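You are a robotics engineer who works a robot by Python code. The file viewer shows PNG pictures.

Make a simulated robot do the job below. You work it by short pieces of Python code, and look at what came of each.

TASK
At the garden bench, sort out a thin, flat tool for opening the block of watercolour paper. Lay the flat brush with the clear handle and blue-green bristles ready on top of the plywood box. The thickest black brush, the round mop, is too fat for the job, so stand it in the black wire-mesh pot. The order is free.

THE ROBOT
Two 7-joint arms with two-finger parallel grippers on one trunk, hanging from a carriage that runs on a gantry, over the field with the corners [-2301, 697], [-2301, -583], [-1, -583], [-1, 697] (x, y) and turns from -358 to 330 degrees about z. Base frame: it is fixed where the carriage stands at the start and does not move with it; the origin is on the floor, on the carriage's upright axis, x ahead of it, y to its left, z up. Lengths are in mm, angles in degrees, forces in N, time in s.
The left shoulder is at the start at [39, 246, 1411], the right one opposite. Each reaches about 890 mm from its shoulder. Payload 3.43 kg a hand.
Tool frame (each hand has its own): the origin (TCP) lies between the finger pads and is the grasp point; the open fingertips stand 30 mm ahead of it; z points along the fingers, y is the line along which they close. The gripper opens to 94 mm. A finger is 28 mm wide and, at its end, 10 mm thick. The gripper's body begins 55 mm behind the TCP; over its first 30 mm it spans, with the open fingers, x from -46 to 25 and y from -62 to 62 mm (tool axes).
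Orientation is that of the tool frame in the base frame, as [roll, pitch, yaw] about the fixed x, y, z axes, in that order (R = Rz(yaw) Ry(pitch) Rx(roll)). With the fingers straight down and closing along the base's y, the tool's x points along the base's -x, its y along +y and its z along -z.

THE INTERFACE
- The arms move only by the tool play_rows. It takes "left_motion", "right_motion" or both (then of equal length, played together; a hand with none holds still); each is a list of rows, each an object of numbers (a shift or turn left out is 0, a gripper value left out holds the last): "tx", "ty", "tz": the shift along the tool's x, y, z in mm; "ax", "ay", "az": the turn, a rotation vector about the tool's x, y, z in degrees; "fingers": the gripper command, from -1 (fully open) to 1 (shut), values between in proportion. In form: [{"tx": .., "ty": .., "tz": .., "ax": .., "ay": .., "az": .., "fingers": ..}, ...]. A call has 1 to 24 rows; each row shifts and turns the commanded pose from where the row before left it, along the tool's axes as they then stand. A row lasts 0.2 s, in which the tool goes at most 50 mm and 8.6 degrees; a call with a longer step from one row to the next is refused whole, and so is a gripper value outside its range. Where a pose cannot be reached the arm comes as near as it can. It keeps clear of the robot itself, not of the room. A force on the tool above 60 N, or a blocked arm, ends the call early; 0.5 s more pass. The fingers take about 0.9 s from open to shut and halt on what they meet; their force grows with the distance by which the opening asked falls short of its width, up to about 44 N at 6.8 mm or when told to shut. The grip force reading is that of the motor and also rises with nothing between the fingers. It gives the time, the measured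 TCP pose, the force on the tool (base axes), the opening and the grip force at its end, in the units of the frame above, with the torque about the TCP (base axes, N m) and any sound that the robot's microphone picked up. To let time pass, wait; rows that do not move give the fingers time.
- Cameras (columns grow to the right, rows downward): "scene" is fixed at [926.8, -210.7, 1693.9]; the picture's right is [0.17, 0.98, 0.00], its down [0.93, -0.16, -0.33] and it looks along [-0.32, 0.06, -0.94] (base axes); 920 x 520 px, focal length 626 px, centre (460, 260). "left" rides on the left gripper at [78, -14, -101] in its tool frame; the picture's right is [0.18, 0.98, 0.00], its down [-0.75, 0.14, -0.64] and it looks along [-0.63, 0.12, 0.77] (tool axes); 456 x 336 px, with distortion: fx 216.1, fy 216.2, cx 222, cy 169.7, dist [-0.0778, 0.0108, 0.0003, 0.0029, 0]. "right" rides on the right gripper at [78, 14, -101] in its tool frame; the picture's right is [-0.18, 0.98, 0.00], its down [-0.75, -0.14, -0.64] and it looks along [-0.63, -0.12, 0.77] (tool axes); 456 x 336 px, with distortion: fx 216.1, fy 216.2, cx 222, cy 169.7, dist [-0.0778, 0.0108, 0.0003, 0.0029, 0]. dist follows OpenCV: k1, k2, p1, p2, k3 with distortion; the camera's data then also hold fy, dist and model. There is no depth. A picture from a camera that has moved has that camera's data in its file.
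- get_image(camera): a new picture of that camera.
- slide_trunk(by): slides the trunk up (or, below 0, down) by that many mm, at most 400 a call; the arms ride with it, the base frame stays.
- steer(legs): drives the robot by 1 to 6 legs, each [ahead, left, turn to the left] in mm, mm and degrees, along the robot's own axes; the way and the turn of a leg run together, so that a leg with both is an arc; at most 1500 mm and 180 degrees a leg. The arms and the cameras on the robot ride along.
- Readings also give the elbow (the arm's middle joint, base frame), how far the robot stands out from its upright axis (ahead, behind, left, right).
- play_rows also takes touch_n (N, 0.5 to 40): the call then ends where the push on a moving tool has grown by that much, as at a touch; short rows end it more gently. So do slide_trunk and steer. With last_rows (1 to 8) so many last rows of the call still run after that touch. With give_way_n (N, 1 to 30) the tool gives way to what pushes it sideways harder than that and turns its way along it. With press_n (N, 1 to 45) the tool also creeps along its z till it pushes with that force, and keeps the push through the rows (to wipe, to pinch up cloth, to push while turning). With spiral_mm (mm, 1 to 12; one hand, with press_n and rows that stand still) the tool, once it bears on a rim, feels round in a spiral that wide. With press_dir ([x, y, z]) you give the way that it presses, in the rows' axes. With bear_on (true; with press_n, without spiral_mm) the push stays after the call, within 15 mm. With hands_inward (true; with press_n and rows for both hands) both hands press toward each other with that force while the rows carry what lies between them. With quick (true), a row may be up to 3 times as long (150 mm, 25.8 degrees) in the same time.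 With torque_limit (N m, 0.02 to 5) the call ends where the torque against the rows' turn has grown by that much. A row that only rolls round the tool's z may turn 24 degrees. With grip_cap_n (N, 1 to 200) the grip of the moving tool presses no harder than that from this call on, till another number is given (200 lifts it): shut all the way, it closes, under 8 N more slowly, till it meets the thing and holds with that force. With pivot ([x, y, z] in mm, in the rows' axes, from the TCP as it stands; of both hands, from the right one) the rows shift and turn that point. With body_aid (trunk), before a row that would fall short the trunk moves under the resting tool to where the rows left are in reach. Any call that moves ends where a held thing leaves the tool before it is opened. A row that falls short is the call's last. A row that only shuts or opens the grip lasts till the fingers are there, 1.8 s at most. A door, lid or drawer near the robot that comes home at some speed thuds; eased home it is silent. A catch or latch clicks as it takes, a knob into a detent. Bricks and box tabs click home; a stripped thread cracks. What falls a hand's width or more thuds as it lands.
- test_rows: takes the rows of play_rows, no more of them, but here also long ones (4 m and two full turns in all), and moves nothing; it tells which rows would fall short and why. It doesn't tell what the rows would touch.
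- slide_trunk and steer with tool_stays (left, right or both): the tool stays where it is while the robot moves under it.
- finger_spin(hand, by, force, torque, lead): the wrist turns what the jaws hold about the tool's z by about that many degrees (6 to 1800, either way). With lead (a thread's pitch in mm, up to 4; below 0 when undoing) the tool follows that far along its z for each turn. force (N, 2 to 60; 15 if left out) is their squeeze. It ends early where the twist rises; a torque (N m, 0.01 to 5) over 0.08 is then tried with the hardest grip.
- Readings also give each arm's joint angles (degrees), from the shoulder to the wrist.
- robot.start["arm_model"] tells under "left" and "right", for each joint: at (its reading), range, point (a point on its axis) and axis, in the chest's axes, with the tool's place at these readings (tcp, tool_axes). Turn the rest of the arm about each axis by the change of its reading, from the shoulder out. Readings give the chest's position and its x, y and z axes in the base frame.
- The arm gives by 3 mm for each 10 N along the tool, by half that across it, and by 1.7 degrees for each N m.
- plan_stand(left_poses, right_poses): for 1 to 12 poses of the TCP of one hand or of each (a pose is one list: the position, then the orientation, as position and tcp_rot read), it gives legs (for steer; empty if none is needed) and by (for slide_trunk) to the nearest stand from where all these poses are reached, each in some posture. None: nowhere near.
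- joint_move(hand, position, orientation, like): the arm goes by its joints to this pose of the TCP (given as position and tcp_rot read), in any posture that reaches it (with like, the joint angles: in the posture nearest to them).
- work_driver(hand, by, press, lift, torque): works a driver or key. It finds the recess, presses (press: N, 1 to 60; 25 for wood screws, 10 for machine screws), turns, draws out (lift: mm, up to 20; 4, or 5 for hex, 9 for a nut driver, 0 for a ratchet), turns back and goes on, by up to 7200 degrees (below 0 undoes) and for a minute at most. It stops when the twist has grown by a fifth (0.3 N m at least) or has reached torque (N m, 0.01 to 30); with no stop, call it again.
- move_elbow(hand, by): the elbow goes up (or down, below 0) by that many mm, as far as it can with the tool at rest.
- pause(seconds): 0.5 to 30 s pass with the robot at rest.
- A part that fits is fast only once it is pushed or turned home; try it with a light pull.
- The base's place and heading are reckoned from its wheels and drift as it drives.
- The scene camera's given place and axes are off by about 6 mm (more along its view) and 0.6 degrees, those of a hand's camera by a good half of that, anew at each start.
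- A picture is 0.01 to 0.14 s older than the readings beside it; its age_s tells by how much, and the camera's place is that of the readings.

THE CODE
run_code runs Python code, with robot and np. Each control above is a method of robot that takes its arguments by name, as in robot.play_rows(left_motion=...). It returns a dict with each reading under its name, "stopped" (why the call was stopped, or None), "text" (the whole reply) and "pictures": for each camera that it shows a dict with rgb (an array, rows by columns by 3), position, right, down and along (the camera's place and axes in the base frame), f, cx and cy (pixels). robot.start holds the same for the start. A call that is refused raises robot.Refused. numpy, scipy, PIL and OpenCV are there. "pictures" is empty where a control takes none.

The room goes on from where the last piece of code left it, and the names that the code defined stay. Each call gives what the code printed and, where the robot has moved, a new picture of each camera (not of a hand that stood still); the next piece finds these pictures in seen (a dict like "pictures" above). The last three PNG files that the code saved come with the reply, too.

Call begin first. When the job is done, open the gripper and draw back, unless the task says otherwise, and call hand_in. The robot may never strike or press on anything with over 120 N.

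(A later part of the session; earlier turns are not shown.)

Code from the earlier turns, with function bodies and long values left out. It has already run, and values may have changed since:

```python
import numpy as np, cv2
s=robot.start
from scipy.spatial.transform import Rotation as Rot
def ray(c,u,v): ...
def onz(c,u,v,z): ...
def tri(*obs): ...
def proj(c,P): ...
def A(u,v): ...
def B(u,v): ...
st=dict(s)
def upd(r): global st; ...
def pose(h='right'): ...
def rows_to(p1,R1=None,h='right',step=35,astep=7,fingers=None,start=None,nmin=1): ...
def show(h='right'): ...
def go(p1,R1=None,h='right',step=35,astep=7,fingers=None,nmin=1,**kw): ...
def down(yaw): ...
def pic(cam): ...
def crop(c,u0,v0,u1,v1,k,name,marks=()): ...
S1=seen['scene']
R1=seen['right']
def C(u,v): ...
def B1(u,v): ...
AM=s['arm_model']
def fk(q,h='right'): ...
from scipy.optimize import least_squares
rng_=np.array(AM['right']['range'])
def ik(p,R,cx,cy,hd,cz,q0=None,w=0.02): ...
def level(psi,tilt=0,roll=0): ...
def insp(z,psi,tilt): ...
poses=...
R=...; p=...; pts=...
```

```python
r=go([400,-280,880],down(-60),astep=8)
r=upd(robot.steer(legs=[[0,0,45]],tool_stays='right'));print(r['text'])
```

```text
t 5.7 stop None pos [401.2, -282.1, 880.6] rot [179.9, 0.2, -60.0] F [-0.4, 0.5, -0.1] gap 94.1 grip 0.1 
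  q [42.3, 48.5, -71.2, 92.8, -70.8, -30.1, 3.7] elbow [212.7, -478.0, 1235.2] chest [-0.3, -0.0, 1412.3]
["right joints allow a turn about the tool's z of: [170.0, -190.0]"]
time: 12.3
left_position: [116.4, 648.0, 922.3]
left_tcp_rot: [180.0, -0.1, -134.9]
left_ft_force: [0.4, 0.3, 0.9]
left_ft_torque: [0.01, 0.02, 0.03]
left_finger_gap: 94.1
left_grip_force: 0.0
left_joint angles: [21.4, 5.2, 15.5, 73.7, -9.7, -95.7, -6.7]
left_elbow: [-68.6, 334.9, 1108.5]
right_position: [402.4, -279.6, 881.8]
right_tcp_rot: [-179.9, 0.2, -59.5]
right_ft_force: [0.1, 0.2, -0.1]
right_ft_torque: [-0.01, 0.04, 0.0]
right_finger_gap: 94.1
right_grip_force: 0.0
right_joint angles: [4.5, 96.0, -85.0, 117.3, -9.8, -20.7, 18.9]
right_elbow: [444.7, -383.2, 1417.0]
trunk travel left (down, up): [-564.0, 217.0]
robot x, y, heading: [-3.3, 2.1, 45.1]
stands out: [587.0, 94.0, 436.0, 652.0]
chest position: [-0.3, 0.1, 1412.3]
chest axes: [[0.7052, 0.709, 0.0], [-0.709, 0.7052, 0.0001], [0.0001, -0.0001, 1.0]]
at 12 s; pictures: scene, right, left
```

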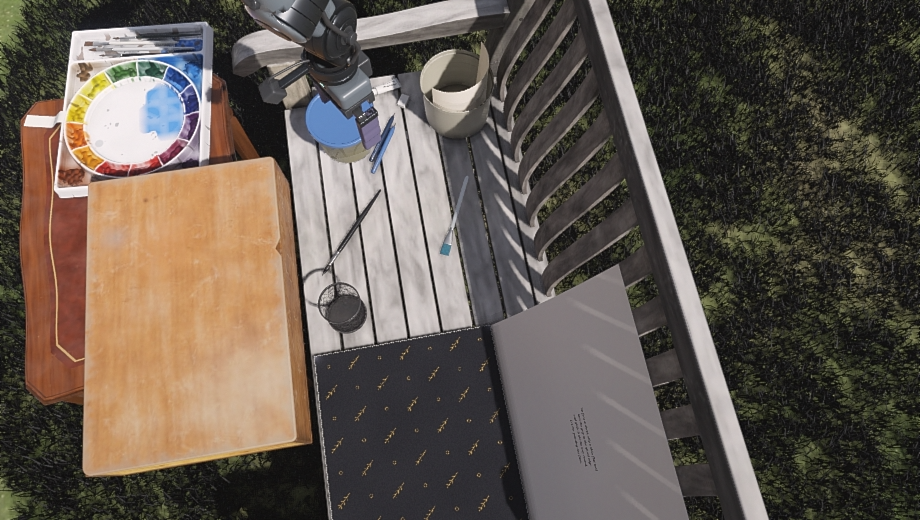

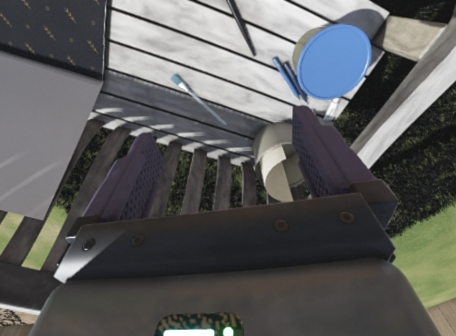

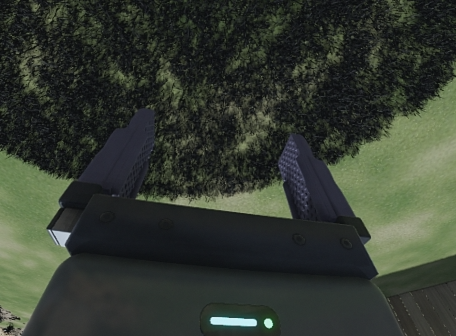

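```python
Ra=seen['right']
r=upd(robot.steer(legs=[[-155,0,0]],tool_stays='right'));show();print(st['robot x, y, heading'])
r=upd(robot.slide_trunk(by=-150,tool_stays='right'));print(r['text'])
```

```text
t 16.4 stop None pos [401.5, -282.1, 881.8] rot [-179.9, 0.2, -59.5] F [-0.2, -0.1, 0.8] gap 94.1 grip 0.0 
  q [17.8, 84.8, -68.6, 106.4, -41.2, -17.3, 27.1] elbow [347.5, -471.9, 1357.4] chest [-110.8, -111.0, 1412.1]
[-110.5, -113.2, 45.0]
time: 19.2
left_position: [5.7, 535.8, 772.7]
left_tcp_rot: [179.9, -0.1, -134.8]
left_ft_force: [0.3, -0.1, 0.1]
left_ft_torque: [0.04, -0.03, 0.02]
left_finger_gap: 94.1
left_grip_force: 0.0
left_joint angles: [21.4, 5.1, 15.9, 73.7, -11.2, -95.7, -5.5]
left_elbow: [-180.7, 228.6, 961.1]
right_position: [401.2, -282.0, 881.9]
right_tcp_rot: [-179.9, 0.2, -59.7]
right_ft_force: [-0.3, 0.8, 0.7]
right_ft_torque: [0.01, -0.01, -0.04]
right_finger_gap: 94.1
right_grip_force: 0.0
right_joint angles: [25.4, 103.8, -60.6, 126.1, -54.1, -8.6, 38.1]
right_elbow: [324.9, -500.3, 1315.2]
trunk travel left (down, up): [-414.0, 367.0]
robot x, y, heading: [-110.6, -113.3, 45.0]
stands out: [587.0, 94.0, 436.0, 653.0]
chest position: [-110.2, -111.1, 1261.2]
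chest axes: [[0.7055, 0.7087, -0.0001], [-0.7087, 0.7055, 0.0], [0.0001, 0.0001, 1.0]]
at 19 s; pictures: scene, left
```

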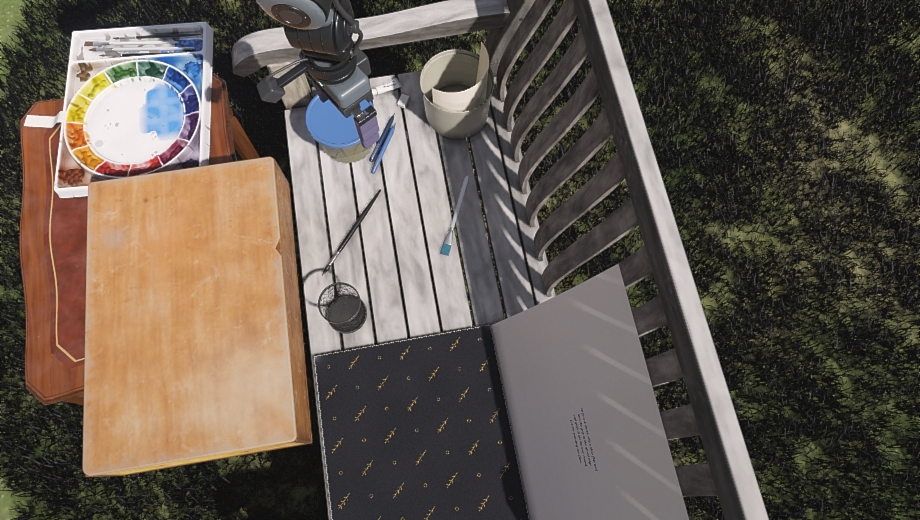

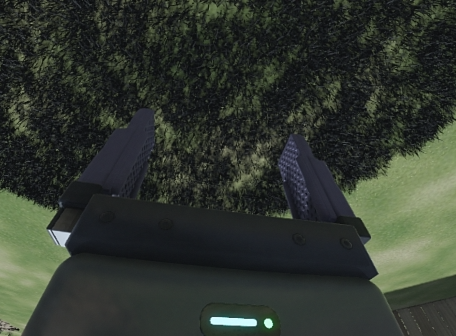

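```python
r=go([415,-190,760],down(-25))
Rb=r['pictures']['right']
r=upd(robot.slide_trunk(by=-120));show()
Rc=pic('right')
crop(Rb,0,0,456,220,3,'a.png');crop(Rc,0,0,456,220,3,'b.png')
```

```text
t 20.6 stop None pos [416.4, -189.3, 760.0] rot [-179.9, -0.1, -24.8] F [-0.2, -0.9, 0.6] gap 94.1 grip 0.1 
  q [24.7, 74.5, -59.3, 105.6, -60.6, -22.3, 0.5] elbow [361.7, -437.3, 1161.0] chest [-110.2, -110.9, 1261.3]
["right joints allow a turn about the tool's z of: [170.0, -170.0]"]
Traceback (most recent call last):
  File "code11", line 3, in <module>
    Rb=r['pictures']['right']
       ~~~~~~~~~~~~~^^^^^^^^^
KeyError: 'right'
at 21 s; pictures: scene, right
```

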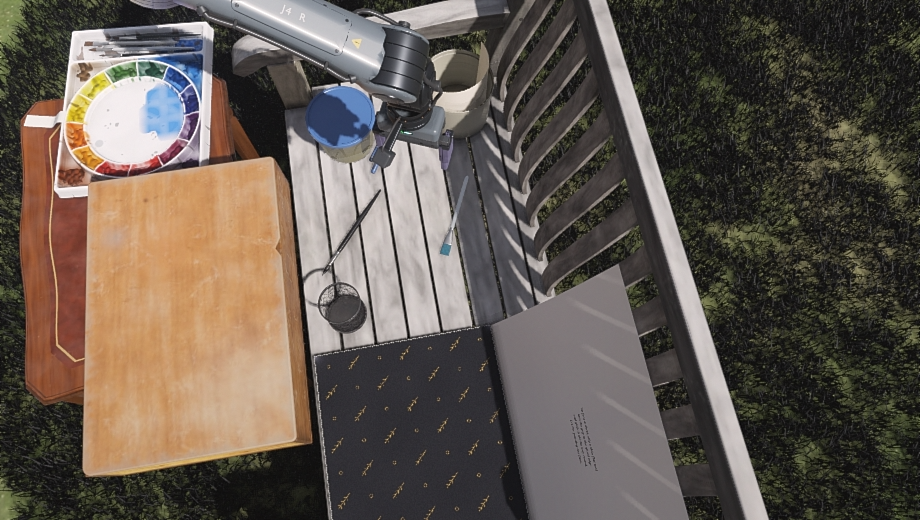

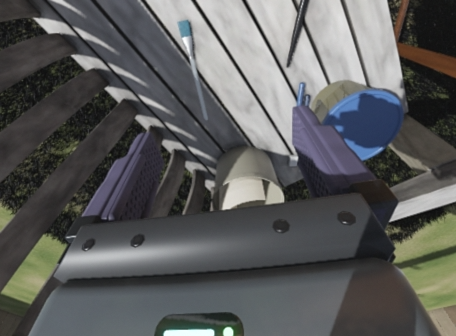

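```python
Rb=seen['right']
r=upd(robot.slide_trunk(by=-120));show()
go([430,-170,600])
Rc=pic('right')
go([440,-110,570])
Rd=pic('right')
crop(Rb,100,0,400,200,4,'a.png');crop(Rc,100,0,400,200,4,'b.png');crop(Rd,100,0,400,200,4,'c.png')
```

```text
t 22.6 stop None pos [415.5, -189.4, 640.2] rot [-179.8, -0.2, -24.9] F [0.3, -0.4, 0.2] gap 94.1 grip 0.1 
  q [25.1, 74.5, -59.9, 105.5, -60.1, -22.3, 0.5] elbow [361.2, -437.9, 1040.7] chest [-111.7, -110.2, 1143.7]
t 23.4 stop None pos [430.2, -168.3, 600.7] rot [-179.9, -0.1, -24.9] F [-0.4, -0.3, 0.5] gap 94.1 grip 0.1 
  q [26.2, 67.0, -60.8, 95.4, -59.0, -23.4, -4.5] elbow [365.1, -409.5, 1009.0] chest [-112.0, -110.4, 1143.6]
["right joints allow a turn about the tool's z of: [180.0, -170.0]"]
t 24.3 stop None pos [441.6, -112.0, 570.0] rot [-179.9, -0.1, -24.9] F [-0.7, -0.4, -0.1] gap 94.1 grip 0.0 
  q [30.8, 55.6, -61.7, 83.4, -60.9, -26.0, -7.4] elbow [364.6, -356.2, 966.1] chest [-111.9, -110.2, 1143.7]
["right joints allow a turn about the tool's z of: [360.0, -180.0]"]
at 24 s; pictures: scene, right, left, a.png, b.png, c.png
```

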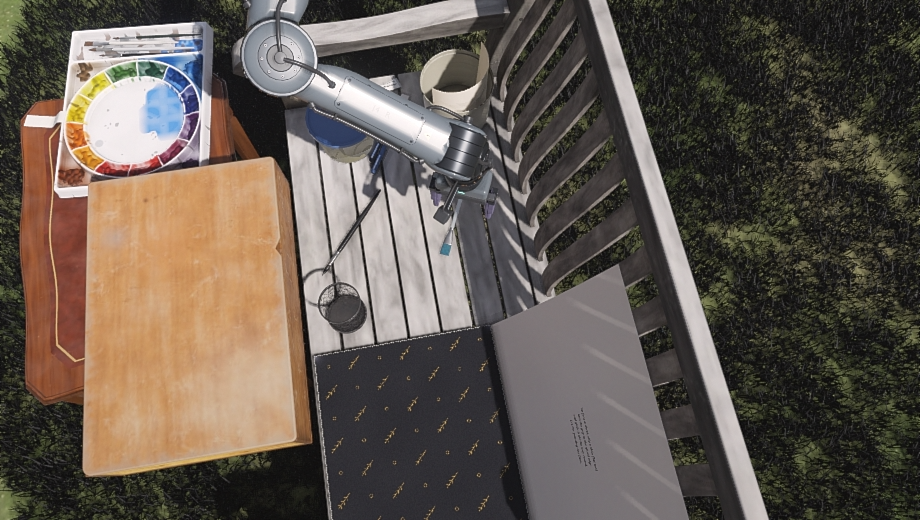

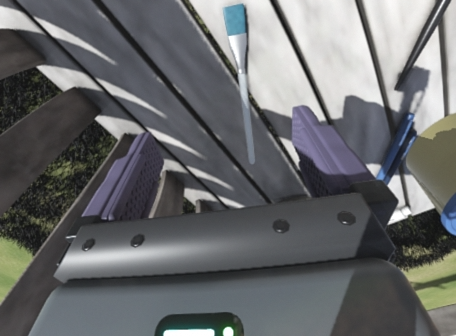

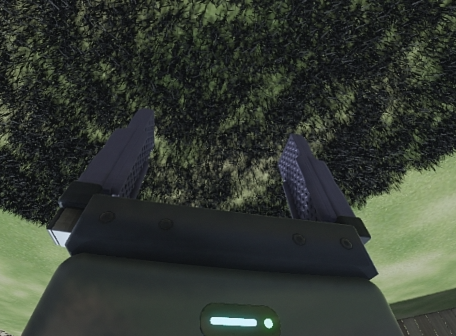

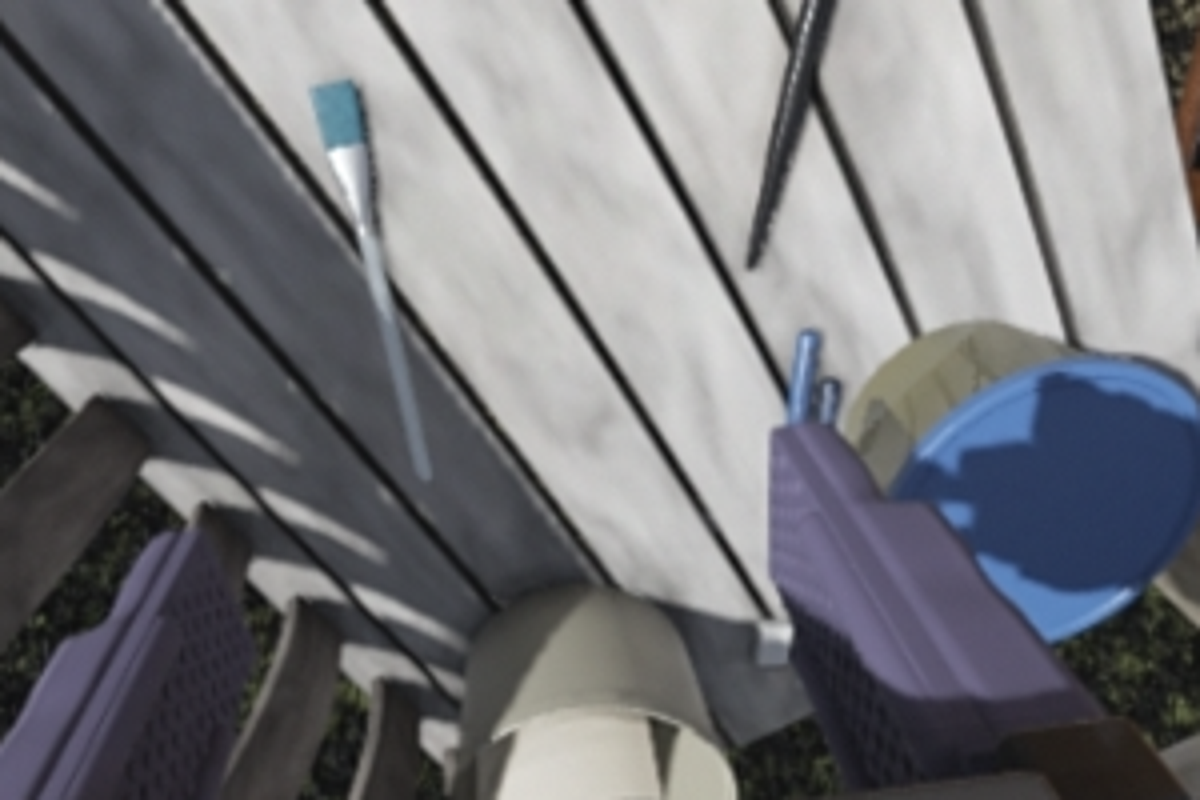

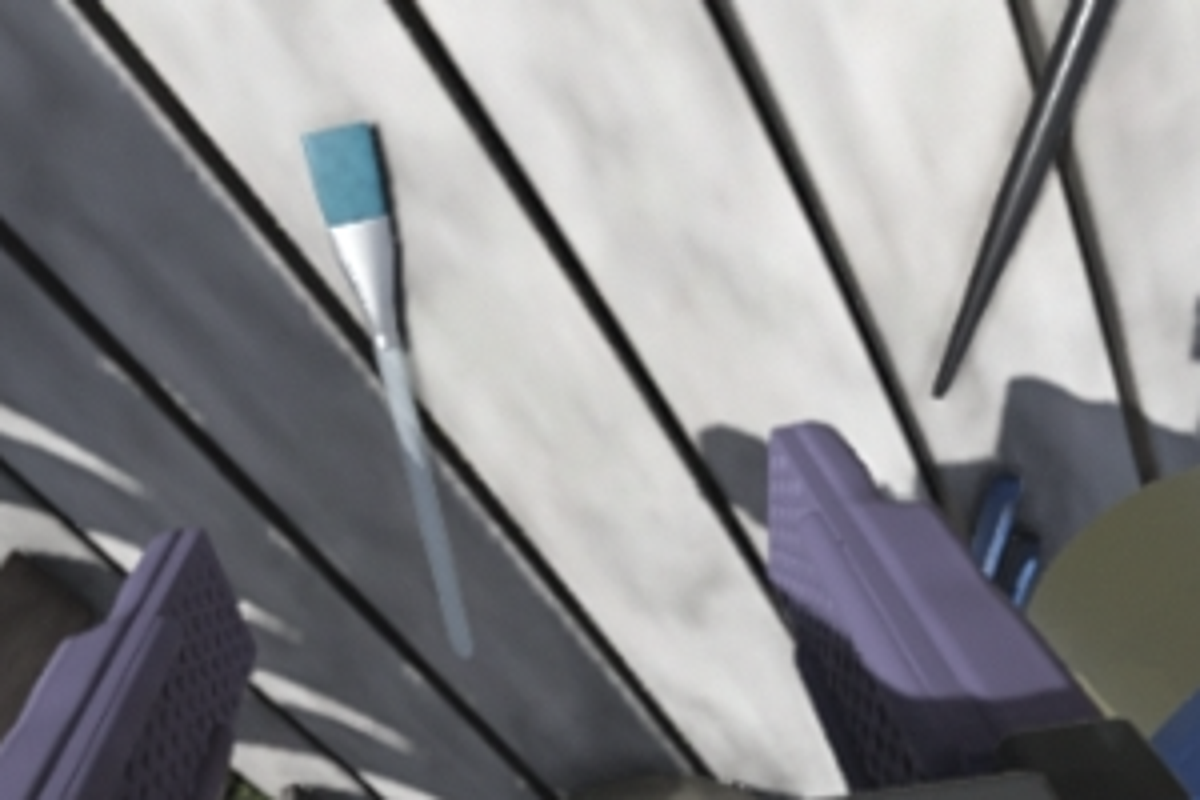

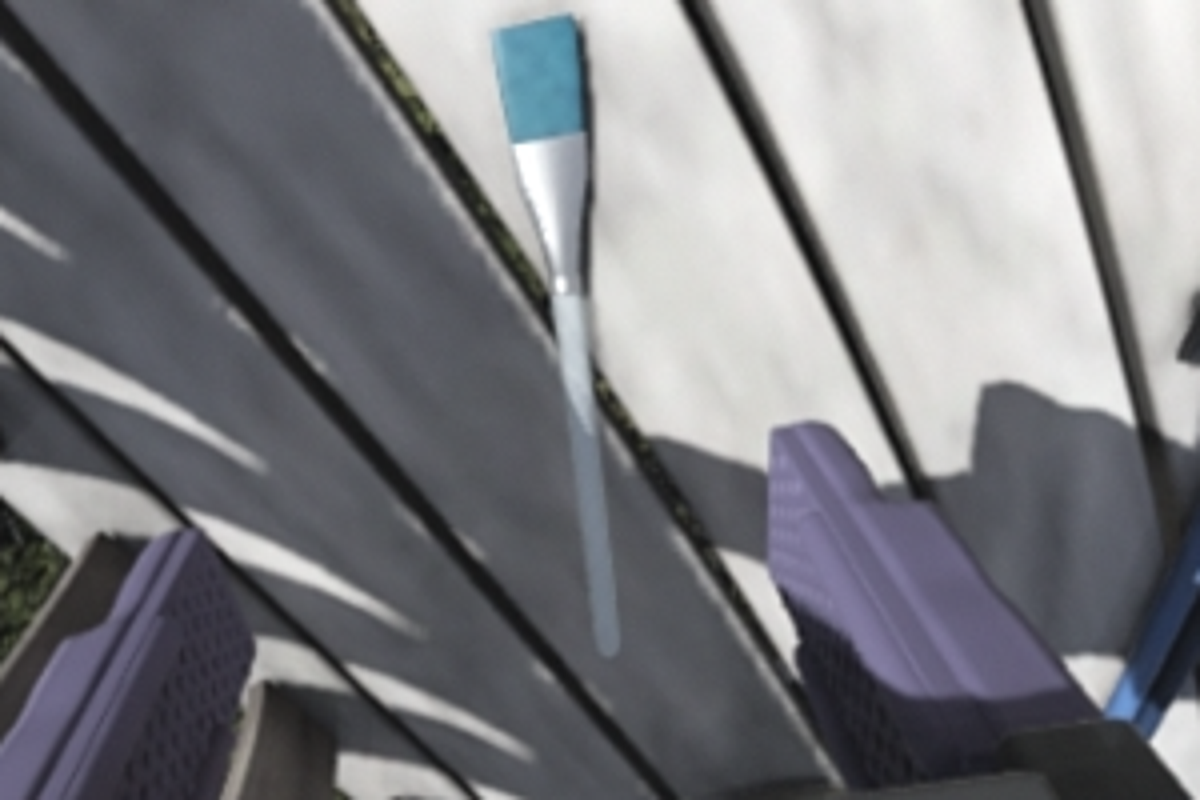

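```python
def Z(c,u,v,u0=100,v0=0,k=4): return (c,u0+u/k-.5,v0+v/k-.5)
fb=tri(Z(Rb,425,480),Z(Rc,464,658),Z(Rd,609,657));print('butt',fb)
ff=tri(Z(Rb,345,148),Z(Rc,359,222),Z(Rd,549,138));print('ferrule/bristle',ff)
fn=tri(Z(Rb,368,232),Z(Rc,390,347),Z(Rd,568,294));print('neck',fn)
print('cornerL',tri(Z(Rb,311,88),Z(Rc,303,134),Z(Rd,493,31)))
print('cornerR',tri(Z(Rb,353,79),Z(Rc,370,123),Z(Rd,573,14)))
print('mop butt',tri(Z(Rb,751,268),Z(Rc,939,397),(Rd,398,90)))
p,R=pose()
tips=[p+R.apply([x,y,30]) for y in(-47,47) for x in(-7,7)]
print(proj(Rd,tips))
crop(Rd,100,80,400,230,4,'a.png',marks=tips+[p+R.apply([x,y,0]) for y in(-47,47) for x in(-14,14)])
```

```text
butt (array([320.2, -77.3, 422.5]), [0.6, 0.7, 1.3])
ferrule/bristle (array([ 471.7, -150.1,  426.8]), [1.2, 0.3, 1.3])
neck (array([ 437.6, -134.3,  425.4]), [0.3, 0.6, 0.5])
cornerL (array([ 498.4, -152.2,  424.1]), [0.9, 0.3, 0.7])
cornerR (array([ 489.9, -169.1,  424.1]), [0.7, 0.5, 1.2])
mop butt (array([ 322.4, -273.3,  430.4]), [0.8, 0.8, 1.2])
[[161.95180162 153.78204906]
 [154.99010751 137.89533471]
 [291.26969686 133.5864865 ]
 [291.54230106 115.20519173]]
at 24 s; pictures: a.png
```

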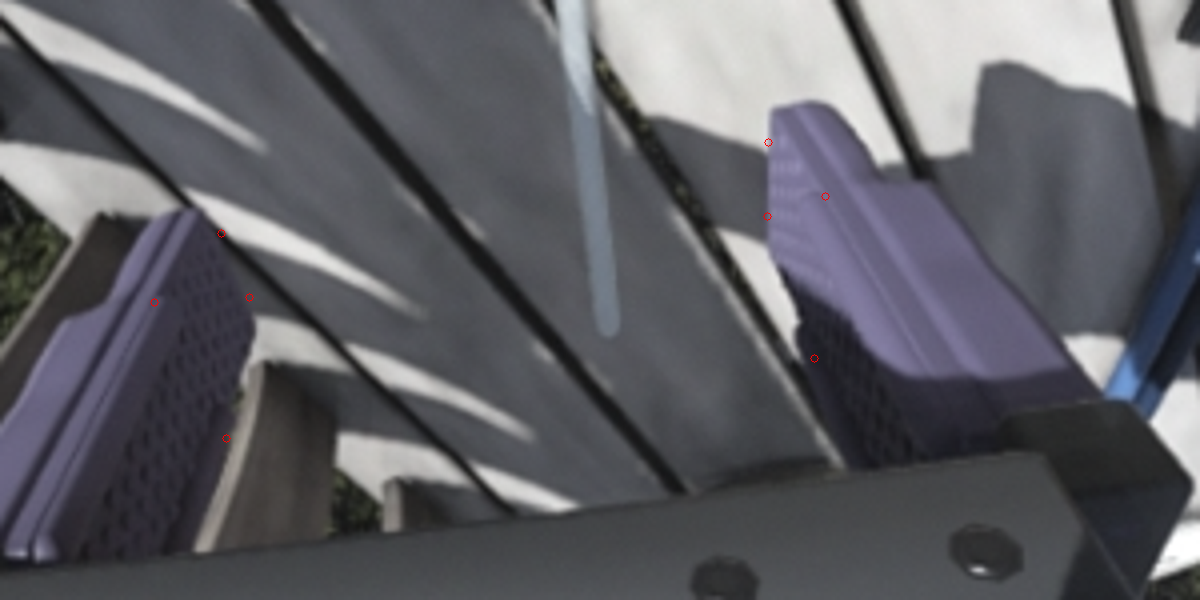

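```python
print('ferrule all',tri(Z(Rb,345,148),Z(Rc,359,222),Z(Rd,549,138),B1(1053,318),B(1092,180)))
print('ferrule R0,R1',tri(B1(1053,318),B(1092,180)))
print('mop butt',tri(Z(Rb,751,268),Z(Rc,939,397),B1(793,70)))
print('pot rim',tri(B1(720,612),B(823,405)),'base',tri(B1(738,537),B(805,350)))
print('box top corner',tri(B1(245,433),B(745,178)),'bottom',tri(B1(398,327),B(722,127)))
d=fn[0]-fb[0];print(np.degrees(np.arctan2(d[1],d[0])))
u=d/np.linalg.norm(d);g=fb[0]+u*102;print(g)
go([g[0],g[1],510],down(-25.8),fingers=0.3)
upd(robot.play_rows(right_motion=[{'fingers':0.3}]));show()
Re=pic('right');crop(Re,100,0,400,200,4,'a.png',marks=[fb[0],fn[0],ff[0],g])
```

```text
ferrule all (array([ 472.6, -151.8,  436.3]), [1.6, 0.7, 1.7, 1.2, 0.4])
ferrule R0,R1 (array([ 471.5, -153.5,  440.1]), [0.1, 0.1])
mop butt (array([ 322.8, -272.8,  431.6]), [0.9, 0.7, 0.5])
pot rim (array([ 583.2, -377.5,  522.4]), [0.8, 0.8]) base (array([ 578.5, -377. ,  438.8]), [1.6, 1.6])
box top corner (array([ 364.5, -432.3,  714. ]), [0.6, 0.6]) bottom (array([ 365.4, -432.9,  607.7]), [1.7, 1.7])
-25.89748148844088
[ 411.93420617 -121.83875427  424.7660068 ]
t 25.6 stop None pos [409.8, -122.8, 505.8] rot [179.8, 0.2, -25.5] F [0.0, -0.7, -0.1] gap 33.1 grip 0.1 
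  q [25.8, 51.4, -64.6, 77.6, -51.5, -26.9, -11.6] elbow [348.7, -351.1, 939.6] chest [-112.1, -110.2, 1143.6]
["right joints allow a turn about the tool's z of: [360.0, -190.0]"]
t 25.9 stop None pos [410.1, -122.9, 506.0] rot [179.8, 0.2, -25.5] F [-0.3, 0.2, -0.7] gap 33.1 grip 0.0 
  q [25.9, 51.4, -64.6, 77.6, -51.5, -26.9, -11.6] elbow [348.7, -351.1, 939.6] chest [-111.9, -110.4, 1143.6]
at 26 s; pictures: scene, right, a.png
```

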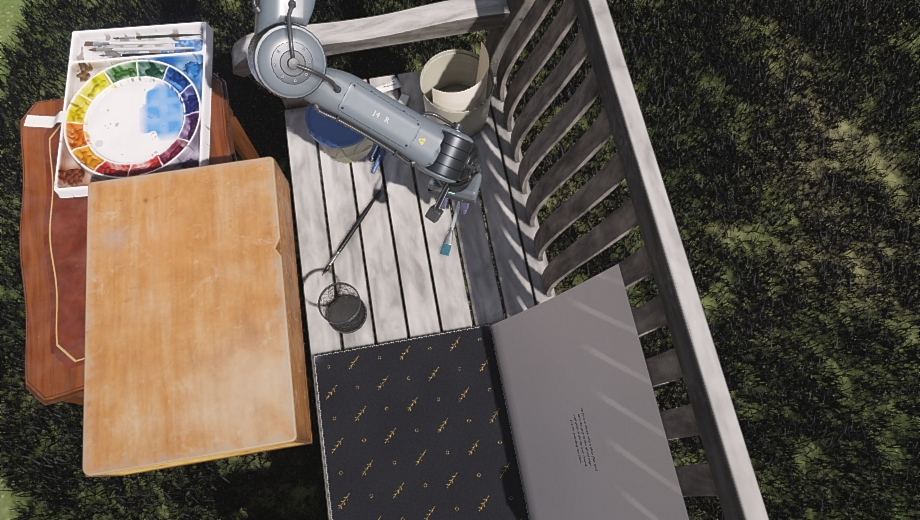

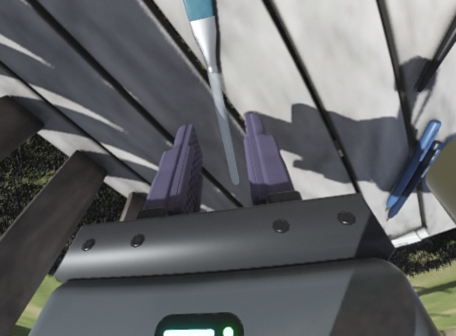

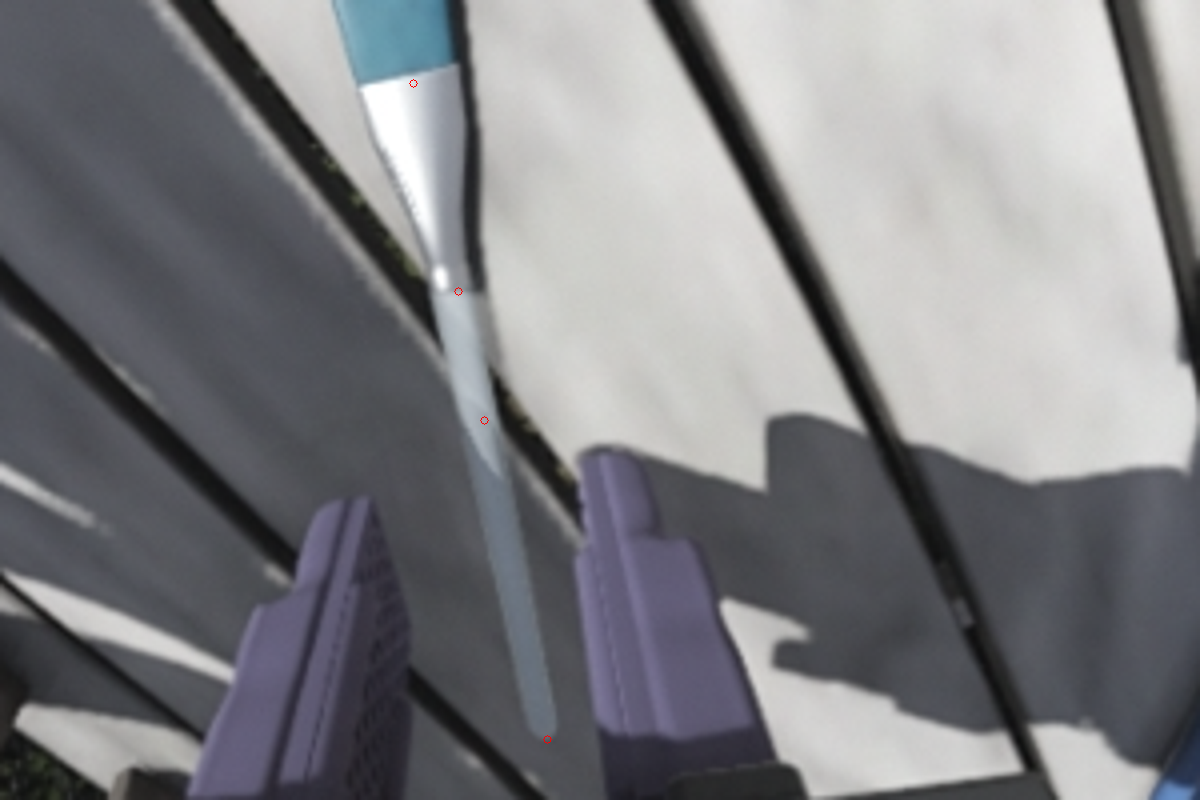

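```python
go([g[0],g[1],478],down(-25.8),step=15)
r=go([g[0],g[1],443],down(-25.8),step=2.5,touch_n=3)
Rf=pic('right');crop(Rf,100,0,400,200,4,'a.png',marks=[fb[0],fn[0],ff[0],g])
```

```text
t 26.8 stop None pos [411.3, -119.2, 479.6] rot [-179.7, 0.1, -26.1] F [-0.1, -0.1, 0.5] gap 33.1 grip 0.1 
  q [25.4, 48.1, -65.5, 71.4, -47.7, -25.4, -15.0] elbow [338.6, -335.8, 925.9] chest [-111.9, -110.4, 1143.6]
["right joints allow a turn about the tool's z of: [350.0, -200.0]"]
t 30.3 stop stopped in row 15 (right hand): the force on the tool changed by as much as was asked; the commanded pose now lies on the row's line, as far along as the tool got pos [412.6, -122.2, 450.4] rot [179.9, 0.1, -26.2] F [-0.8, 0.1, 0.3] gap 33.1 grip 0.0 
  q [25.4, 44.0, -66.9, 63.3, -44.5, -23.3, -19.0] elbow [331.7, -320.4, 911.5] chest [-111.9, -110.3, 1143.6]
["right joints allow a turn about the tool's z of: [350.0, -200.0]", "stopped in row 15 (right hand): the force on the tool changed by as much as was asked; the commanded pose now lies on the row's line, as far along as the tool got"]
at 30 s; pictures: scene, right, a.png
```

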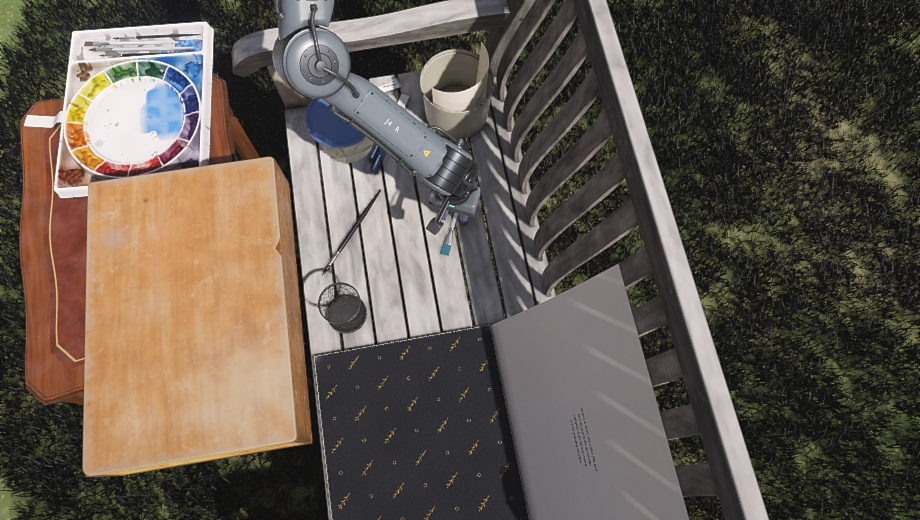

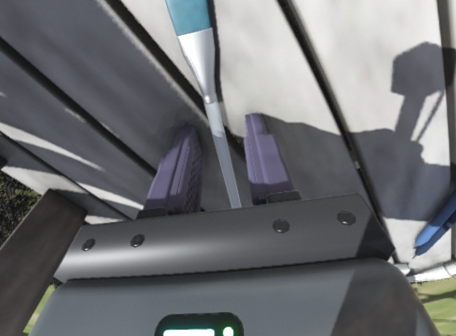

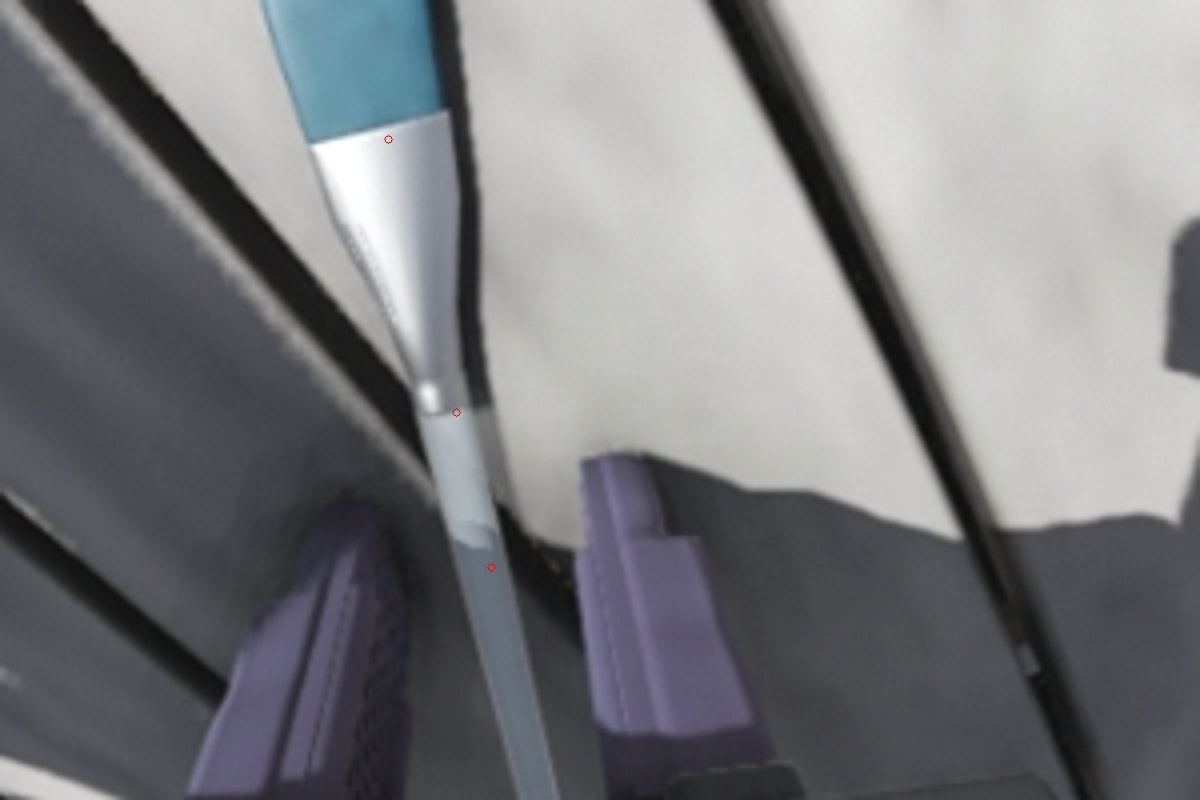

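```python
upd(robot.play_rows(right_motion=[{'tz':-0.7}]));show()
upd(robot.play_rows(right_motion=[{'fingers':1}],grip_cap_n=15));show()
upd(robot.play_rows(right_motion=[{},{}]));show()
pg=pose()
upd(robot.play_rows(right_motion=[{'tz':-5},{'tz':-10},{'tz':-15},{'tz':-15}]));show()
Rg=pic('right');crop(Rg,100,0,400,200,4,'a.png')
```

```text
t 30.7 stop None pos [414.6, -123.9, 450.4] rot [179.8, 0.1, -26.1] F [-0.7, -0.3, 0.2] gap 33.1 grip 0.1 
  q [25.4, 44.3, -66.9, 63.7, -44.6, -23.4, -18.9] elbow [331.5, -324.0, 909.0] chest [-111.9, -110.4, 1143.6]
t 32.8 stop None pos [414.7, -123.6, 450.4] rot [179.8, 0.1, -25.8] F [-0.3, 0.0, 0.1] gap 6.7 grip 27.5 
  q [25.5, 44.2, -67.0, 63.6, -44.5, -23.3, -19.3] elbow [331.5, -324.0, 909.0] chest [-111.9, -110.3, 1143.6]
t 33.3 stop None pos [414.7, -123.7, 450.4] rot [179.8, 0.1, -25.8] F [-0.4, -0.1, 0.3] gap 6.7 grip 28.1 
  q [25.5, 44.3, -67.0, 63.6, -44.5, -23.3, -19.3] elbow [331.5, -324.0, 909.0] chest [-112.0, -110.3, 1143.6]
t 34.6 stop None pos [412.5, -123.5, 495.2] rot [179.8, 0.0, -25.8] F [0.0, -0.4, -1.1] gap 6.7 grip 27.8 
  q [25.5, 50.1, -64.7, 74.9, -50.0, -26.3, -13.5] elbow [345.0, -346.4, 935.4] chest [-112.0, -110.3, 1143.6]
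at 35 s; pictures: scene, right, a.png
```

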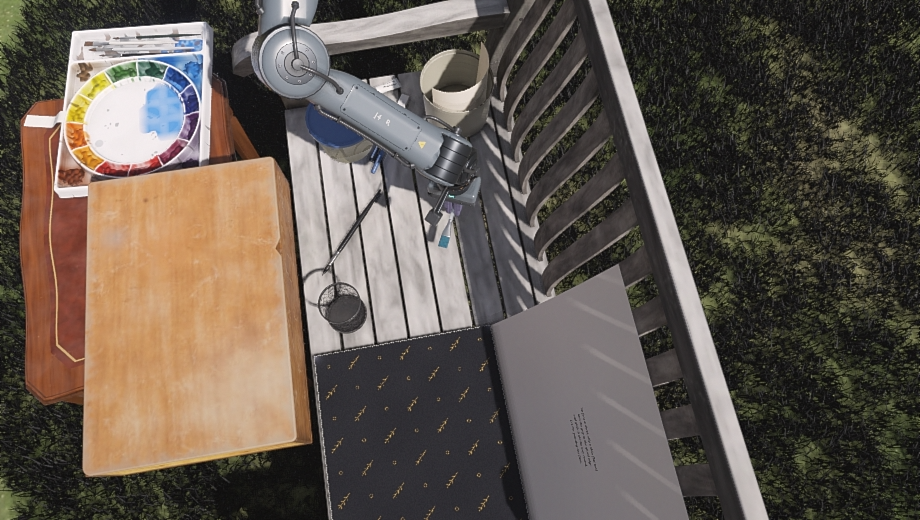

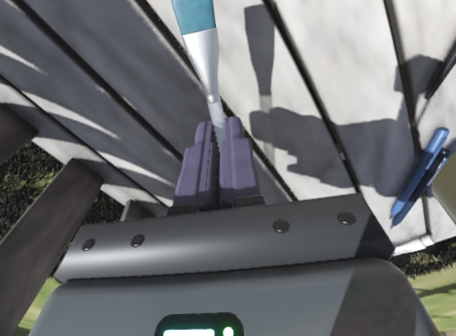

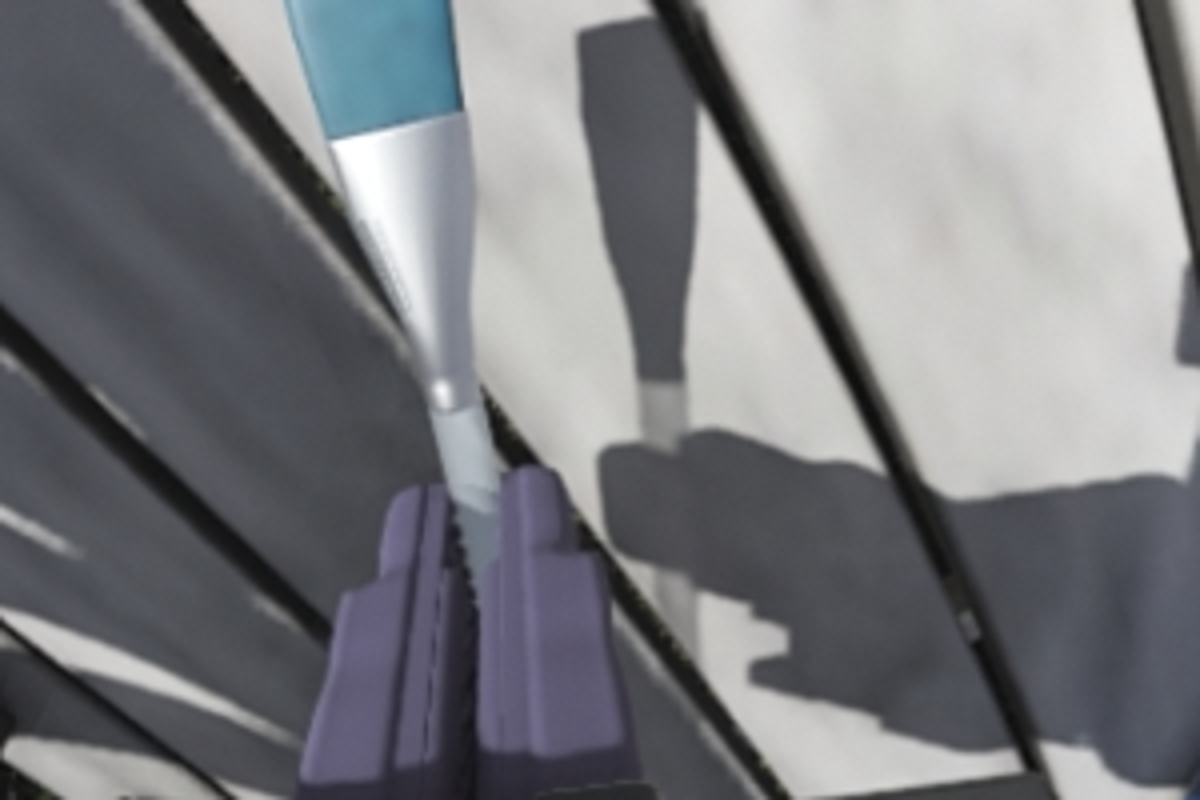

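```python
go([430,-190,660],down(-25.8),step=25)
r=upd(robot.slide_trunk(by=150));show()
print(robot.test_rows(right_motion=rows_to([540,-580,805],down(-25.8),step=30))['text'][:600])
```

```text
t 36.6 stop None pos [429.5, -191.6, 660.6] rot [179.9, -0.1, -25.7] F [-0.5, 0.8, -0.1] gap 6.8 grip 27.6 
  q [25.2, 75.6, -56.3, 105.9, -63.9, -20.7, 1.7] elbow [363.4, -442.0, 1051.2] chest [-111.9, -110.4, 1143.6]
["right joints allow a turn about the tool's z of: [170.0, -170.0]"]
t 39.1 stop None pos [428.3, -190.2, 809.1] rot [179.9, 0.0, -25.7] F [0.2, -0.3, -0.4] gap 6.8 grip 27.7 
  q [25.7, 75.6, -57.0, 105.8, -63.7, -20.6, 1.7] elbow [362.6, -439.4, 1198.4] chest [-111.7, -110.4, 1293.4]
every row is in reach
at 39 s; pictures: scene, right, left
```

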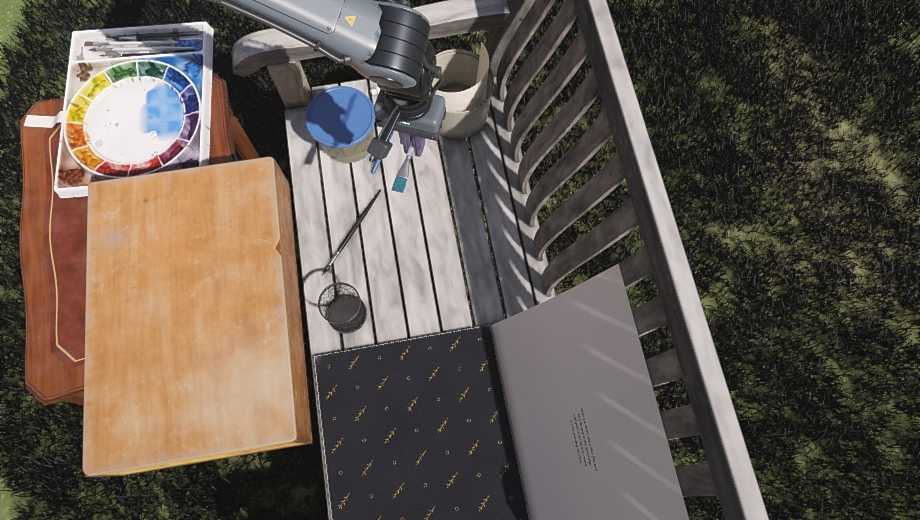

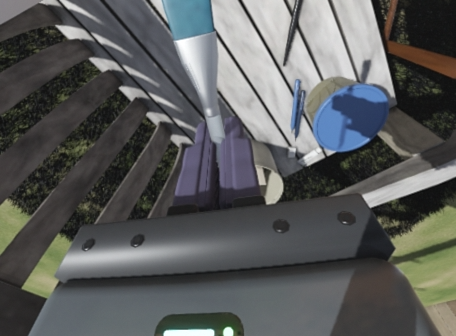

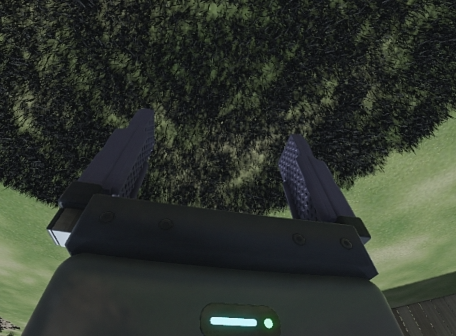

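```python
go([550,-585,808],down(-25.8),step=28)
Rh=pic('right');crop(Rh,100,0,400,200,4,'a.png')
```

```text
t 42.7 stop None pos [548.0, -586.4, 808.0] rot [-179.8, -0.3, -26.1] F [0.6, 0.3, -0.2] gap 6.8 grip 28.0 
  q [5.0, 91.4, -73.0, 59.1, -25.3, 29.5, -31.5] elbow [340.5, -488.0, 1270.9] chest [-111.6, -110.2, 1293.4]
["right joints allow a turn about the tool's z of: [200.0, -140.0]"]
at 43 s; pictures: scene, right, a.png
```

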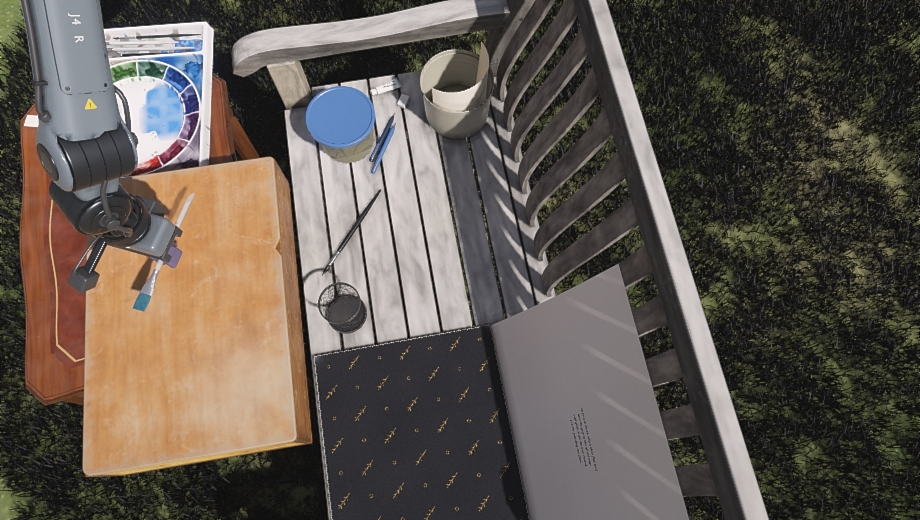

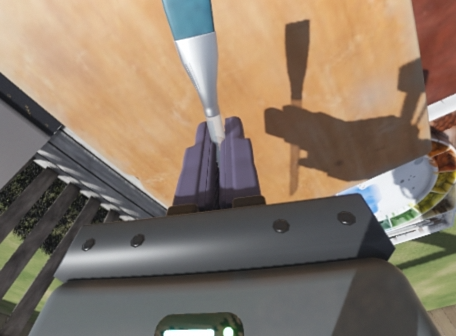

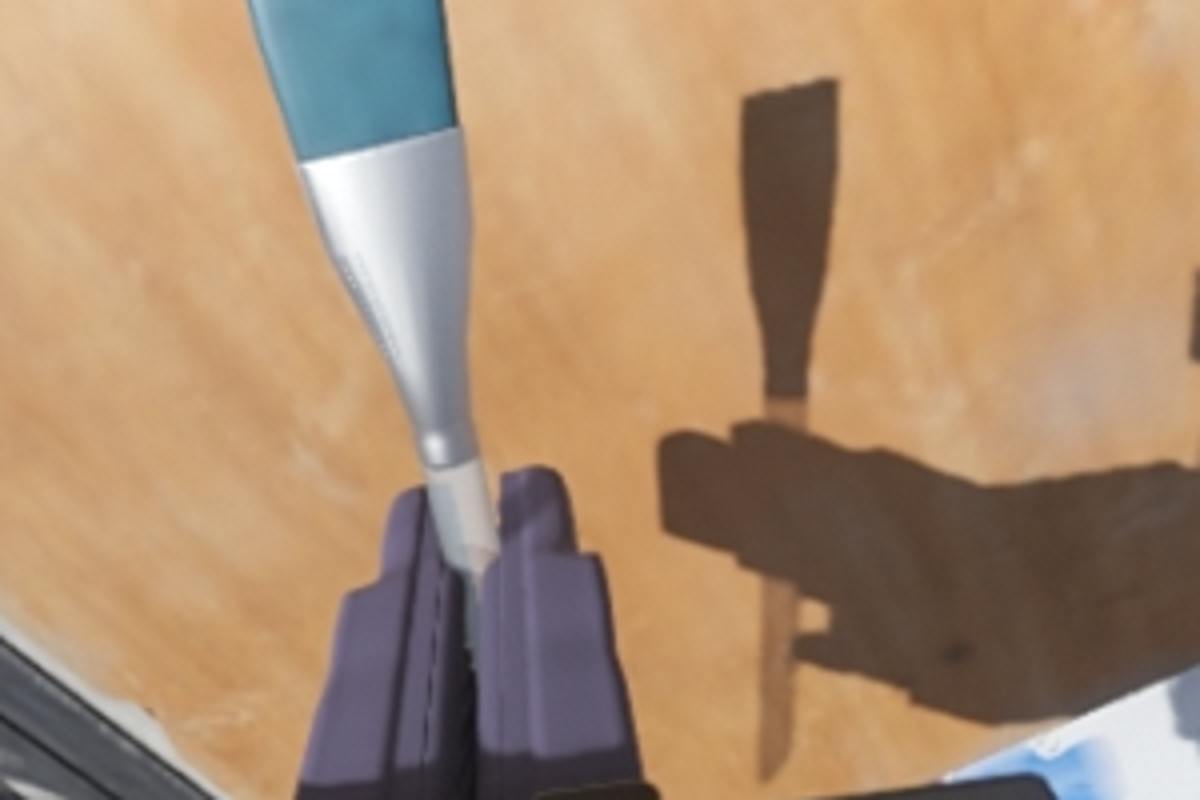

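```python
def toolcam(c,pr):
    p,R=pr;d=dict(c)
    d['position']=R.inv().apply(np.array(c['position'])-p)
    for k in('right','down','along'): d[k]=R.inv().apply(c[k])
    return d
TC=toolcam(Rh,pose());print({k:np.round(TC[k],3) for k in('position','right','down','along')})
def fitbrush(L,Rr,N,W=19,D=37.6):
    def f(x):
        c=x[:3];a=np.array([np.cos(x[3])*np.cos(x[4]),np.sin(x[4]),np.sin(x[3])*np.cos(x[4])])
        w=np.array([-np.sin(x[4]),np.cos(x[4]),0])
        P=proj(TC,[c-w*W/2,c+w*W/2,c-a*D])
        return (P-np.array([Z(0,*q)[1:] for q in(L,Rr,N)])).ravel()
    o=least_squares(f,[60,0,20,0,0]);return o.x[:3].round(1),np.degrees(o.x[3:]).round(1),o.fun.round(1)
print('on seat',fitbrush((313,146),(448,111),(441,411)))
print('lifted',fitbrush((332,140),(465,112),(455,410)))
print('now',fitbrush((301,163),(459,127),(452,465)))
S2=pic('scene');crop(S2,60,170,240,330,6,'a.png')
```

```text
{'position': array([  76.125,   14.394, -100.854]), 'right': array([-0.185,  0.983, -0.001]), 'down': array([-0.754, -0.143, -0.641]), 'along': array([-0.63 , -0.118,  0.767])}
on seat (array([64.2, -2.8, 31.8]), array([18.5, -1.6]), array([-0.2,  0.2,  0.2, -0.1, -0.1, -0.1]))
lifted (array([63.9, -0.3, 32.1]), array([16.9, -0.5]), array([-0.4,  0.8,  0.7, -0.4, -0.4, -0.3]))
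now (array([64.4, -0.6, 11.6]), array([13.3, -1.2]), array([-0.1,  0.6,  0.4, -0.5, -0.4, -0.1]))
at 43 s; pictures: a.png
```

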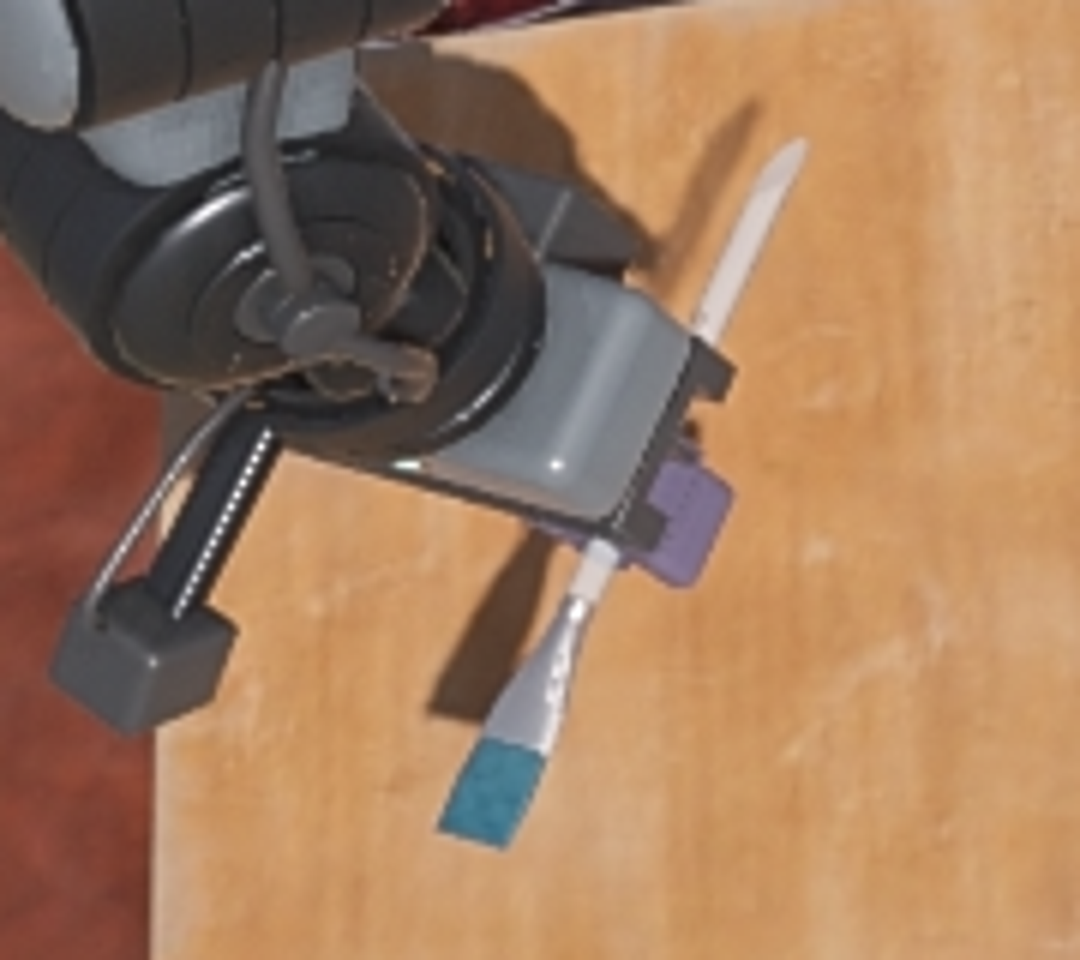

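```python
go([555,-585,765],down(-25.8),step=15)
r=go([555,-585,715],down(-25.8),step=2.5,touch_n=2.5)
Ri=pic('right');crop(Ri,100,0,400,200,4,'a.png')
```

```text
t 43.8 stop None pos [554.0, -583.3, 765.0] rot [180.0, 0.1, -25.7] F [-0.2, 0.3, -0.4] gap 6.8 grip 28.3 
  q [8.7, 81.3, -71.8, 45.7, -31.5, 30.6, -39.5] elbow [340.3, -474.8, 1215.5] chest [-111.6, -110.3, 1293.5]
["right joints allow a turn about the tool's z of: [280.0, -140.0]"]
t 46.5 stop stopped in row 11 (right hand): the force on the tool changed by as much as was asked; the commanded pose now lies on the row's line, as far along as the tool got pos [555.8, -586.5, 743.8] rot [179.9, 0.1, -25.7] F [-0.3, -0.7, 0.4] gap 6.8 grip 27.8 
  q [12.0, 75.5, -74.2, 36.8, -33.0, 32.5, -42.8] elbow [341.3, -457.6, 1182.5] chest [-111.5, -110.4, 1293.4]
["right joints allow a turn about the tool's z of: [240.0, -170.0]", "stopped in row 11 (right hand): the force on the tool changed by as much as was asked; the commanded pose now lies on the row's line, as far along as the tool got"]
at 47 s; pictures: scene, right, a.png
```

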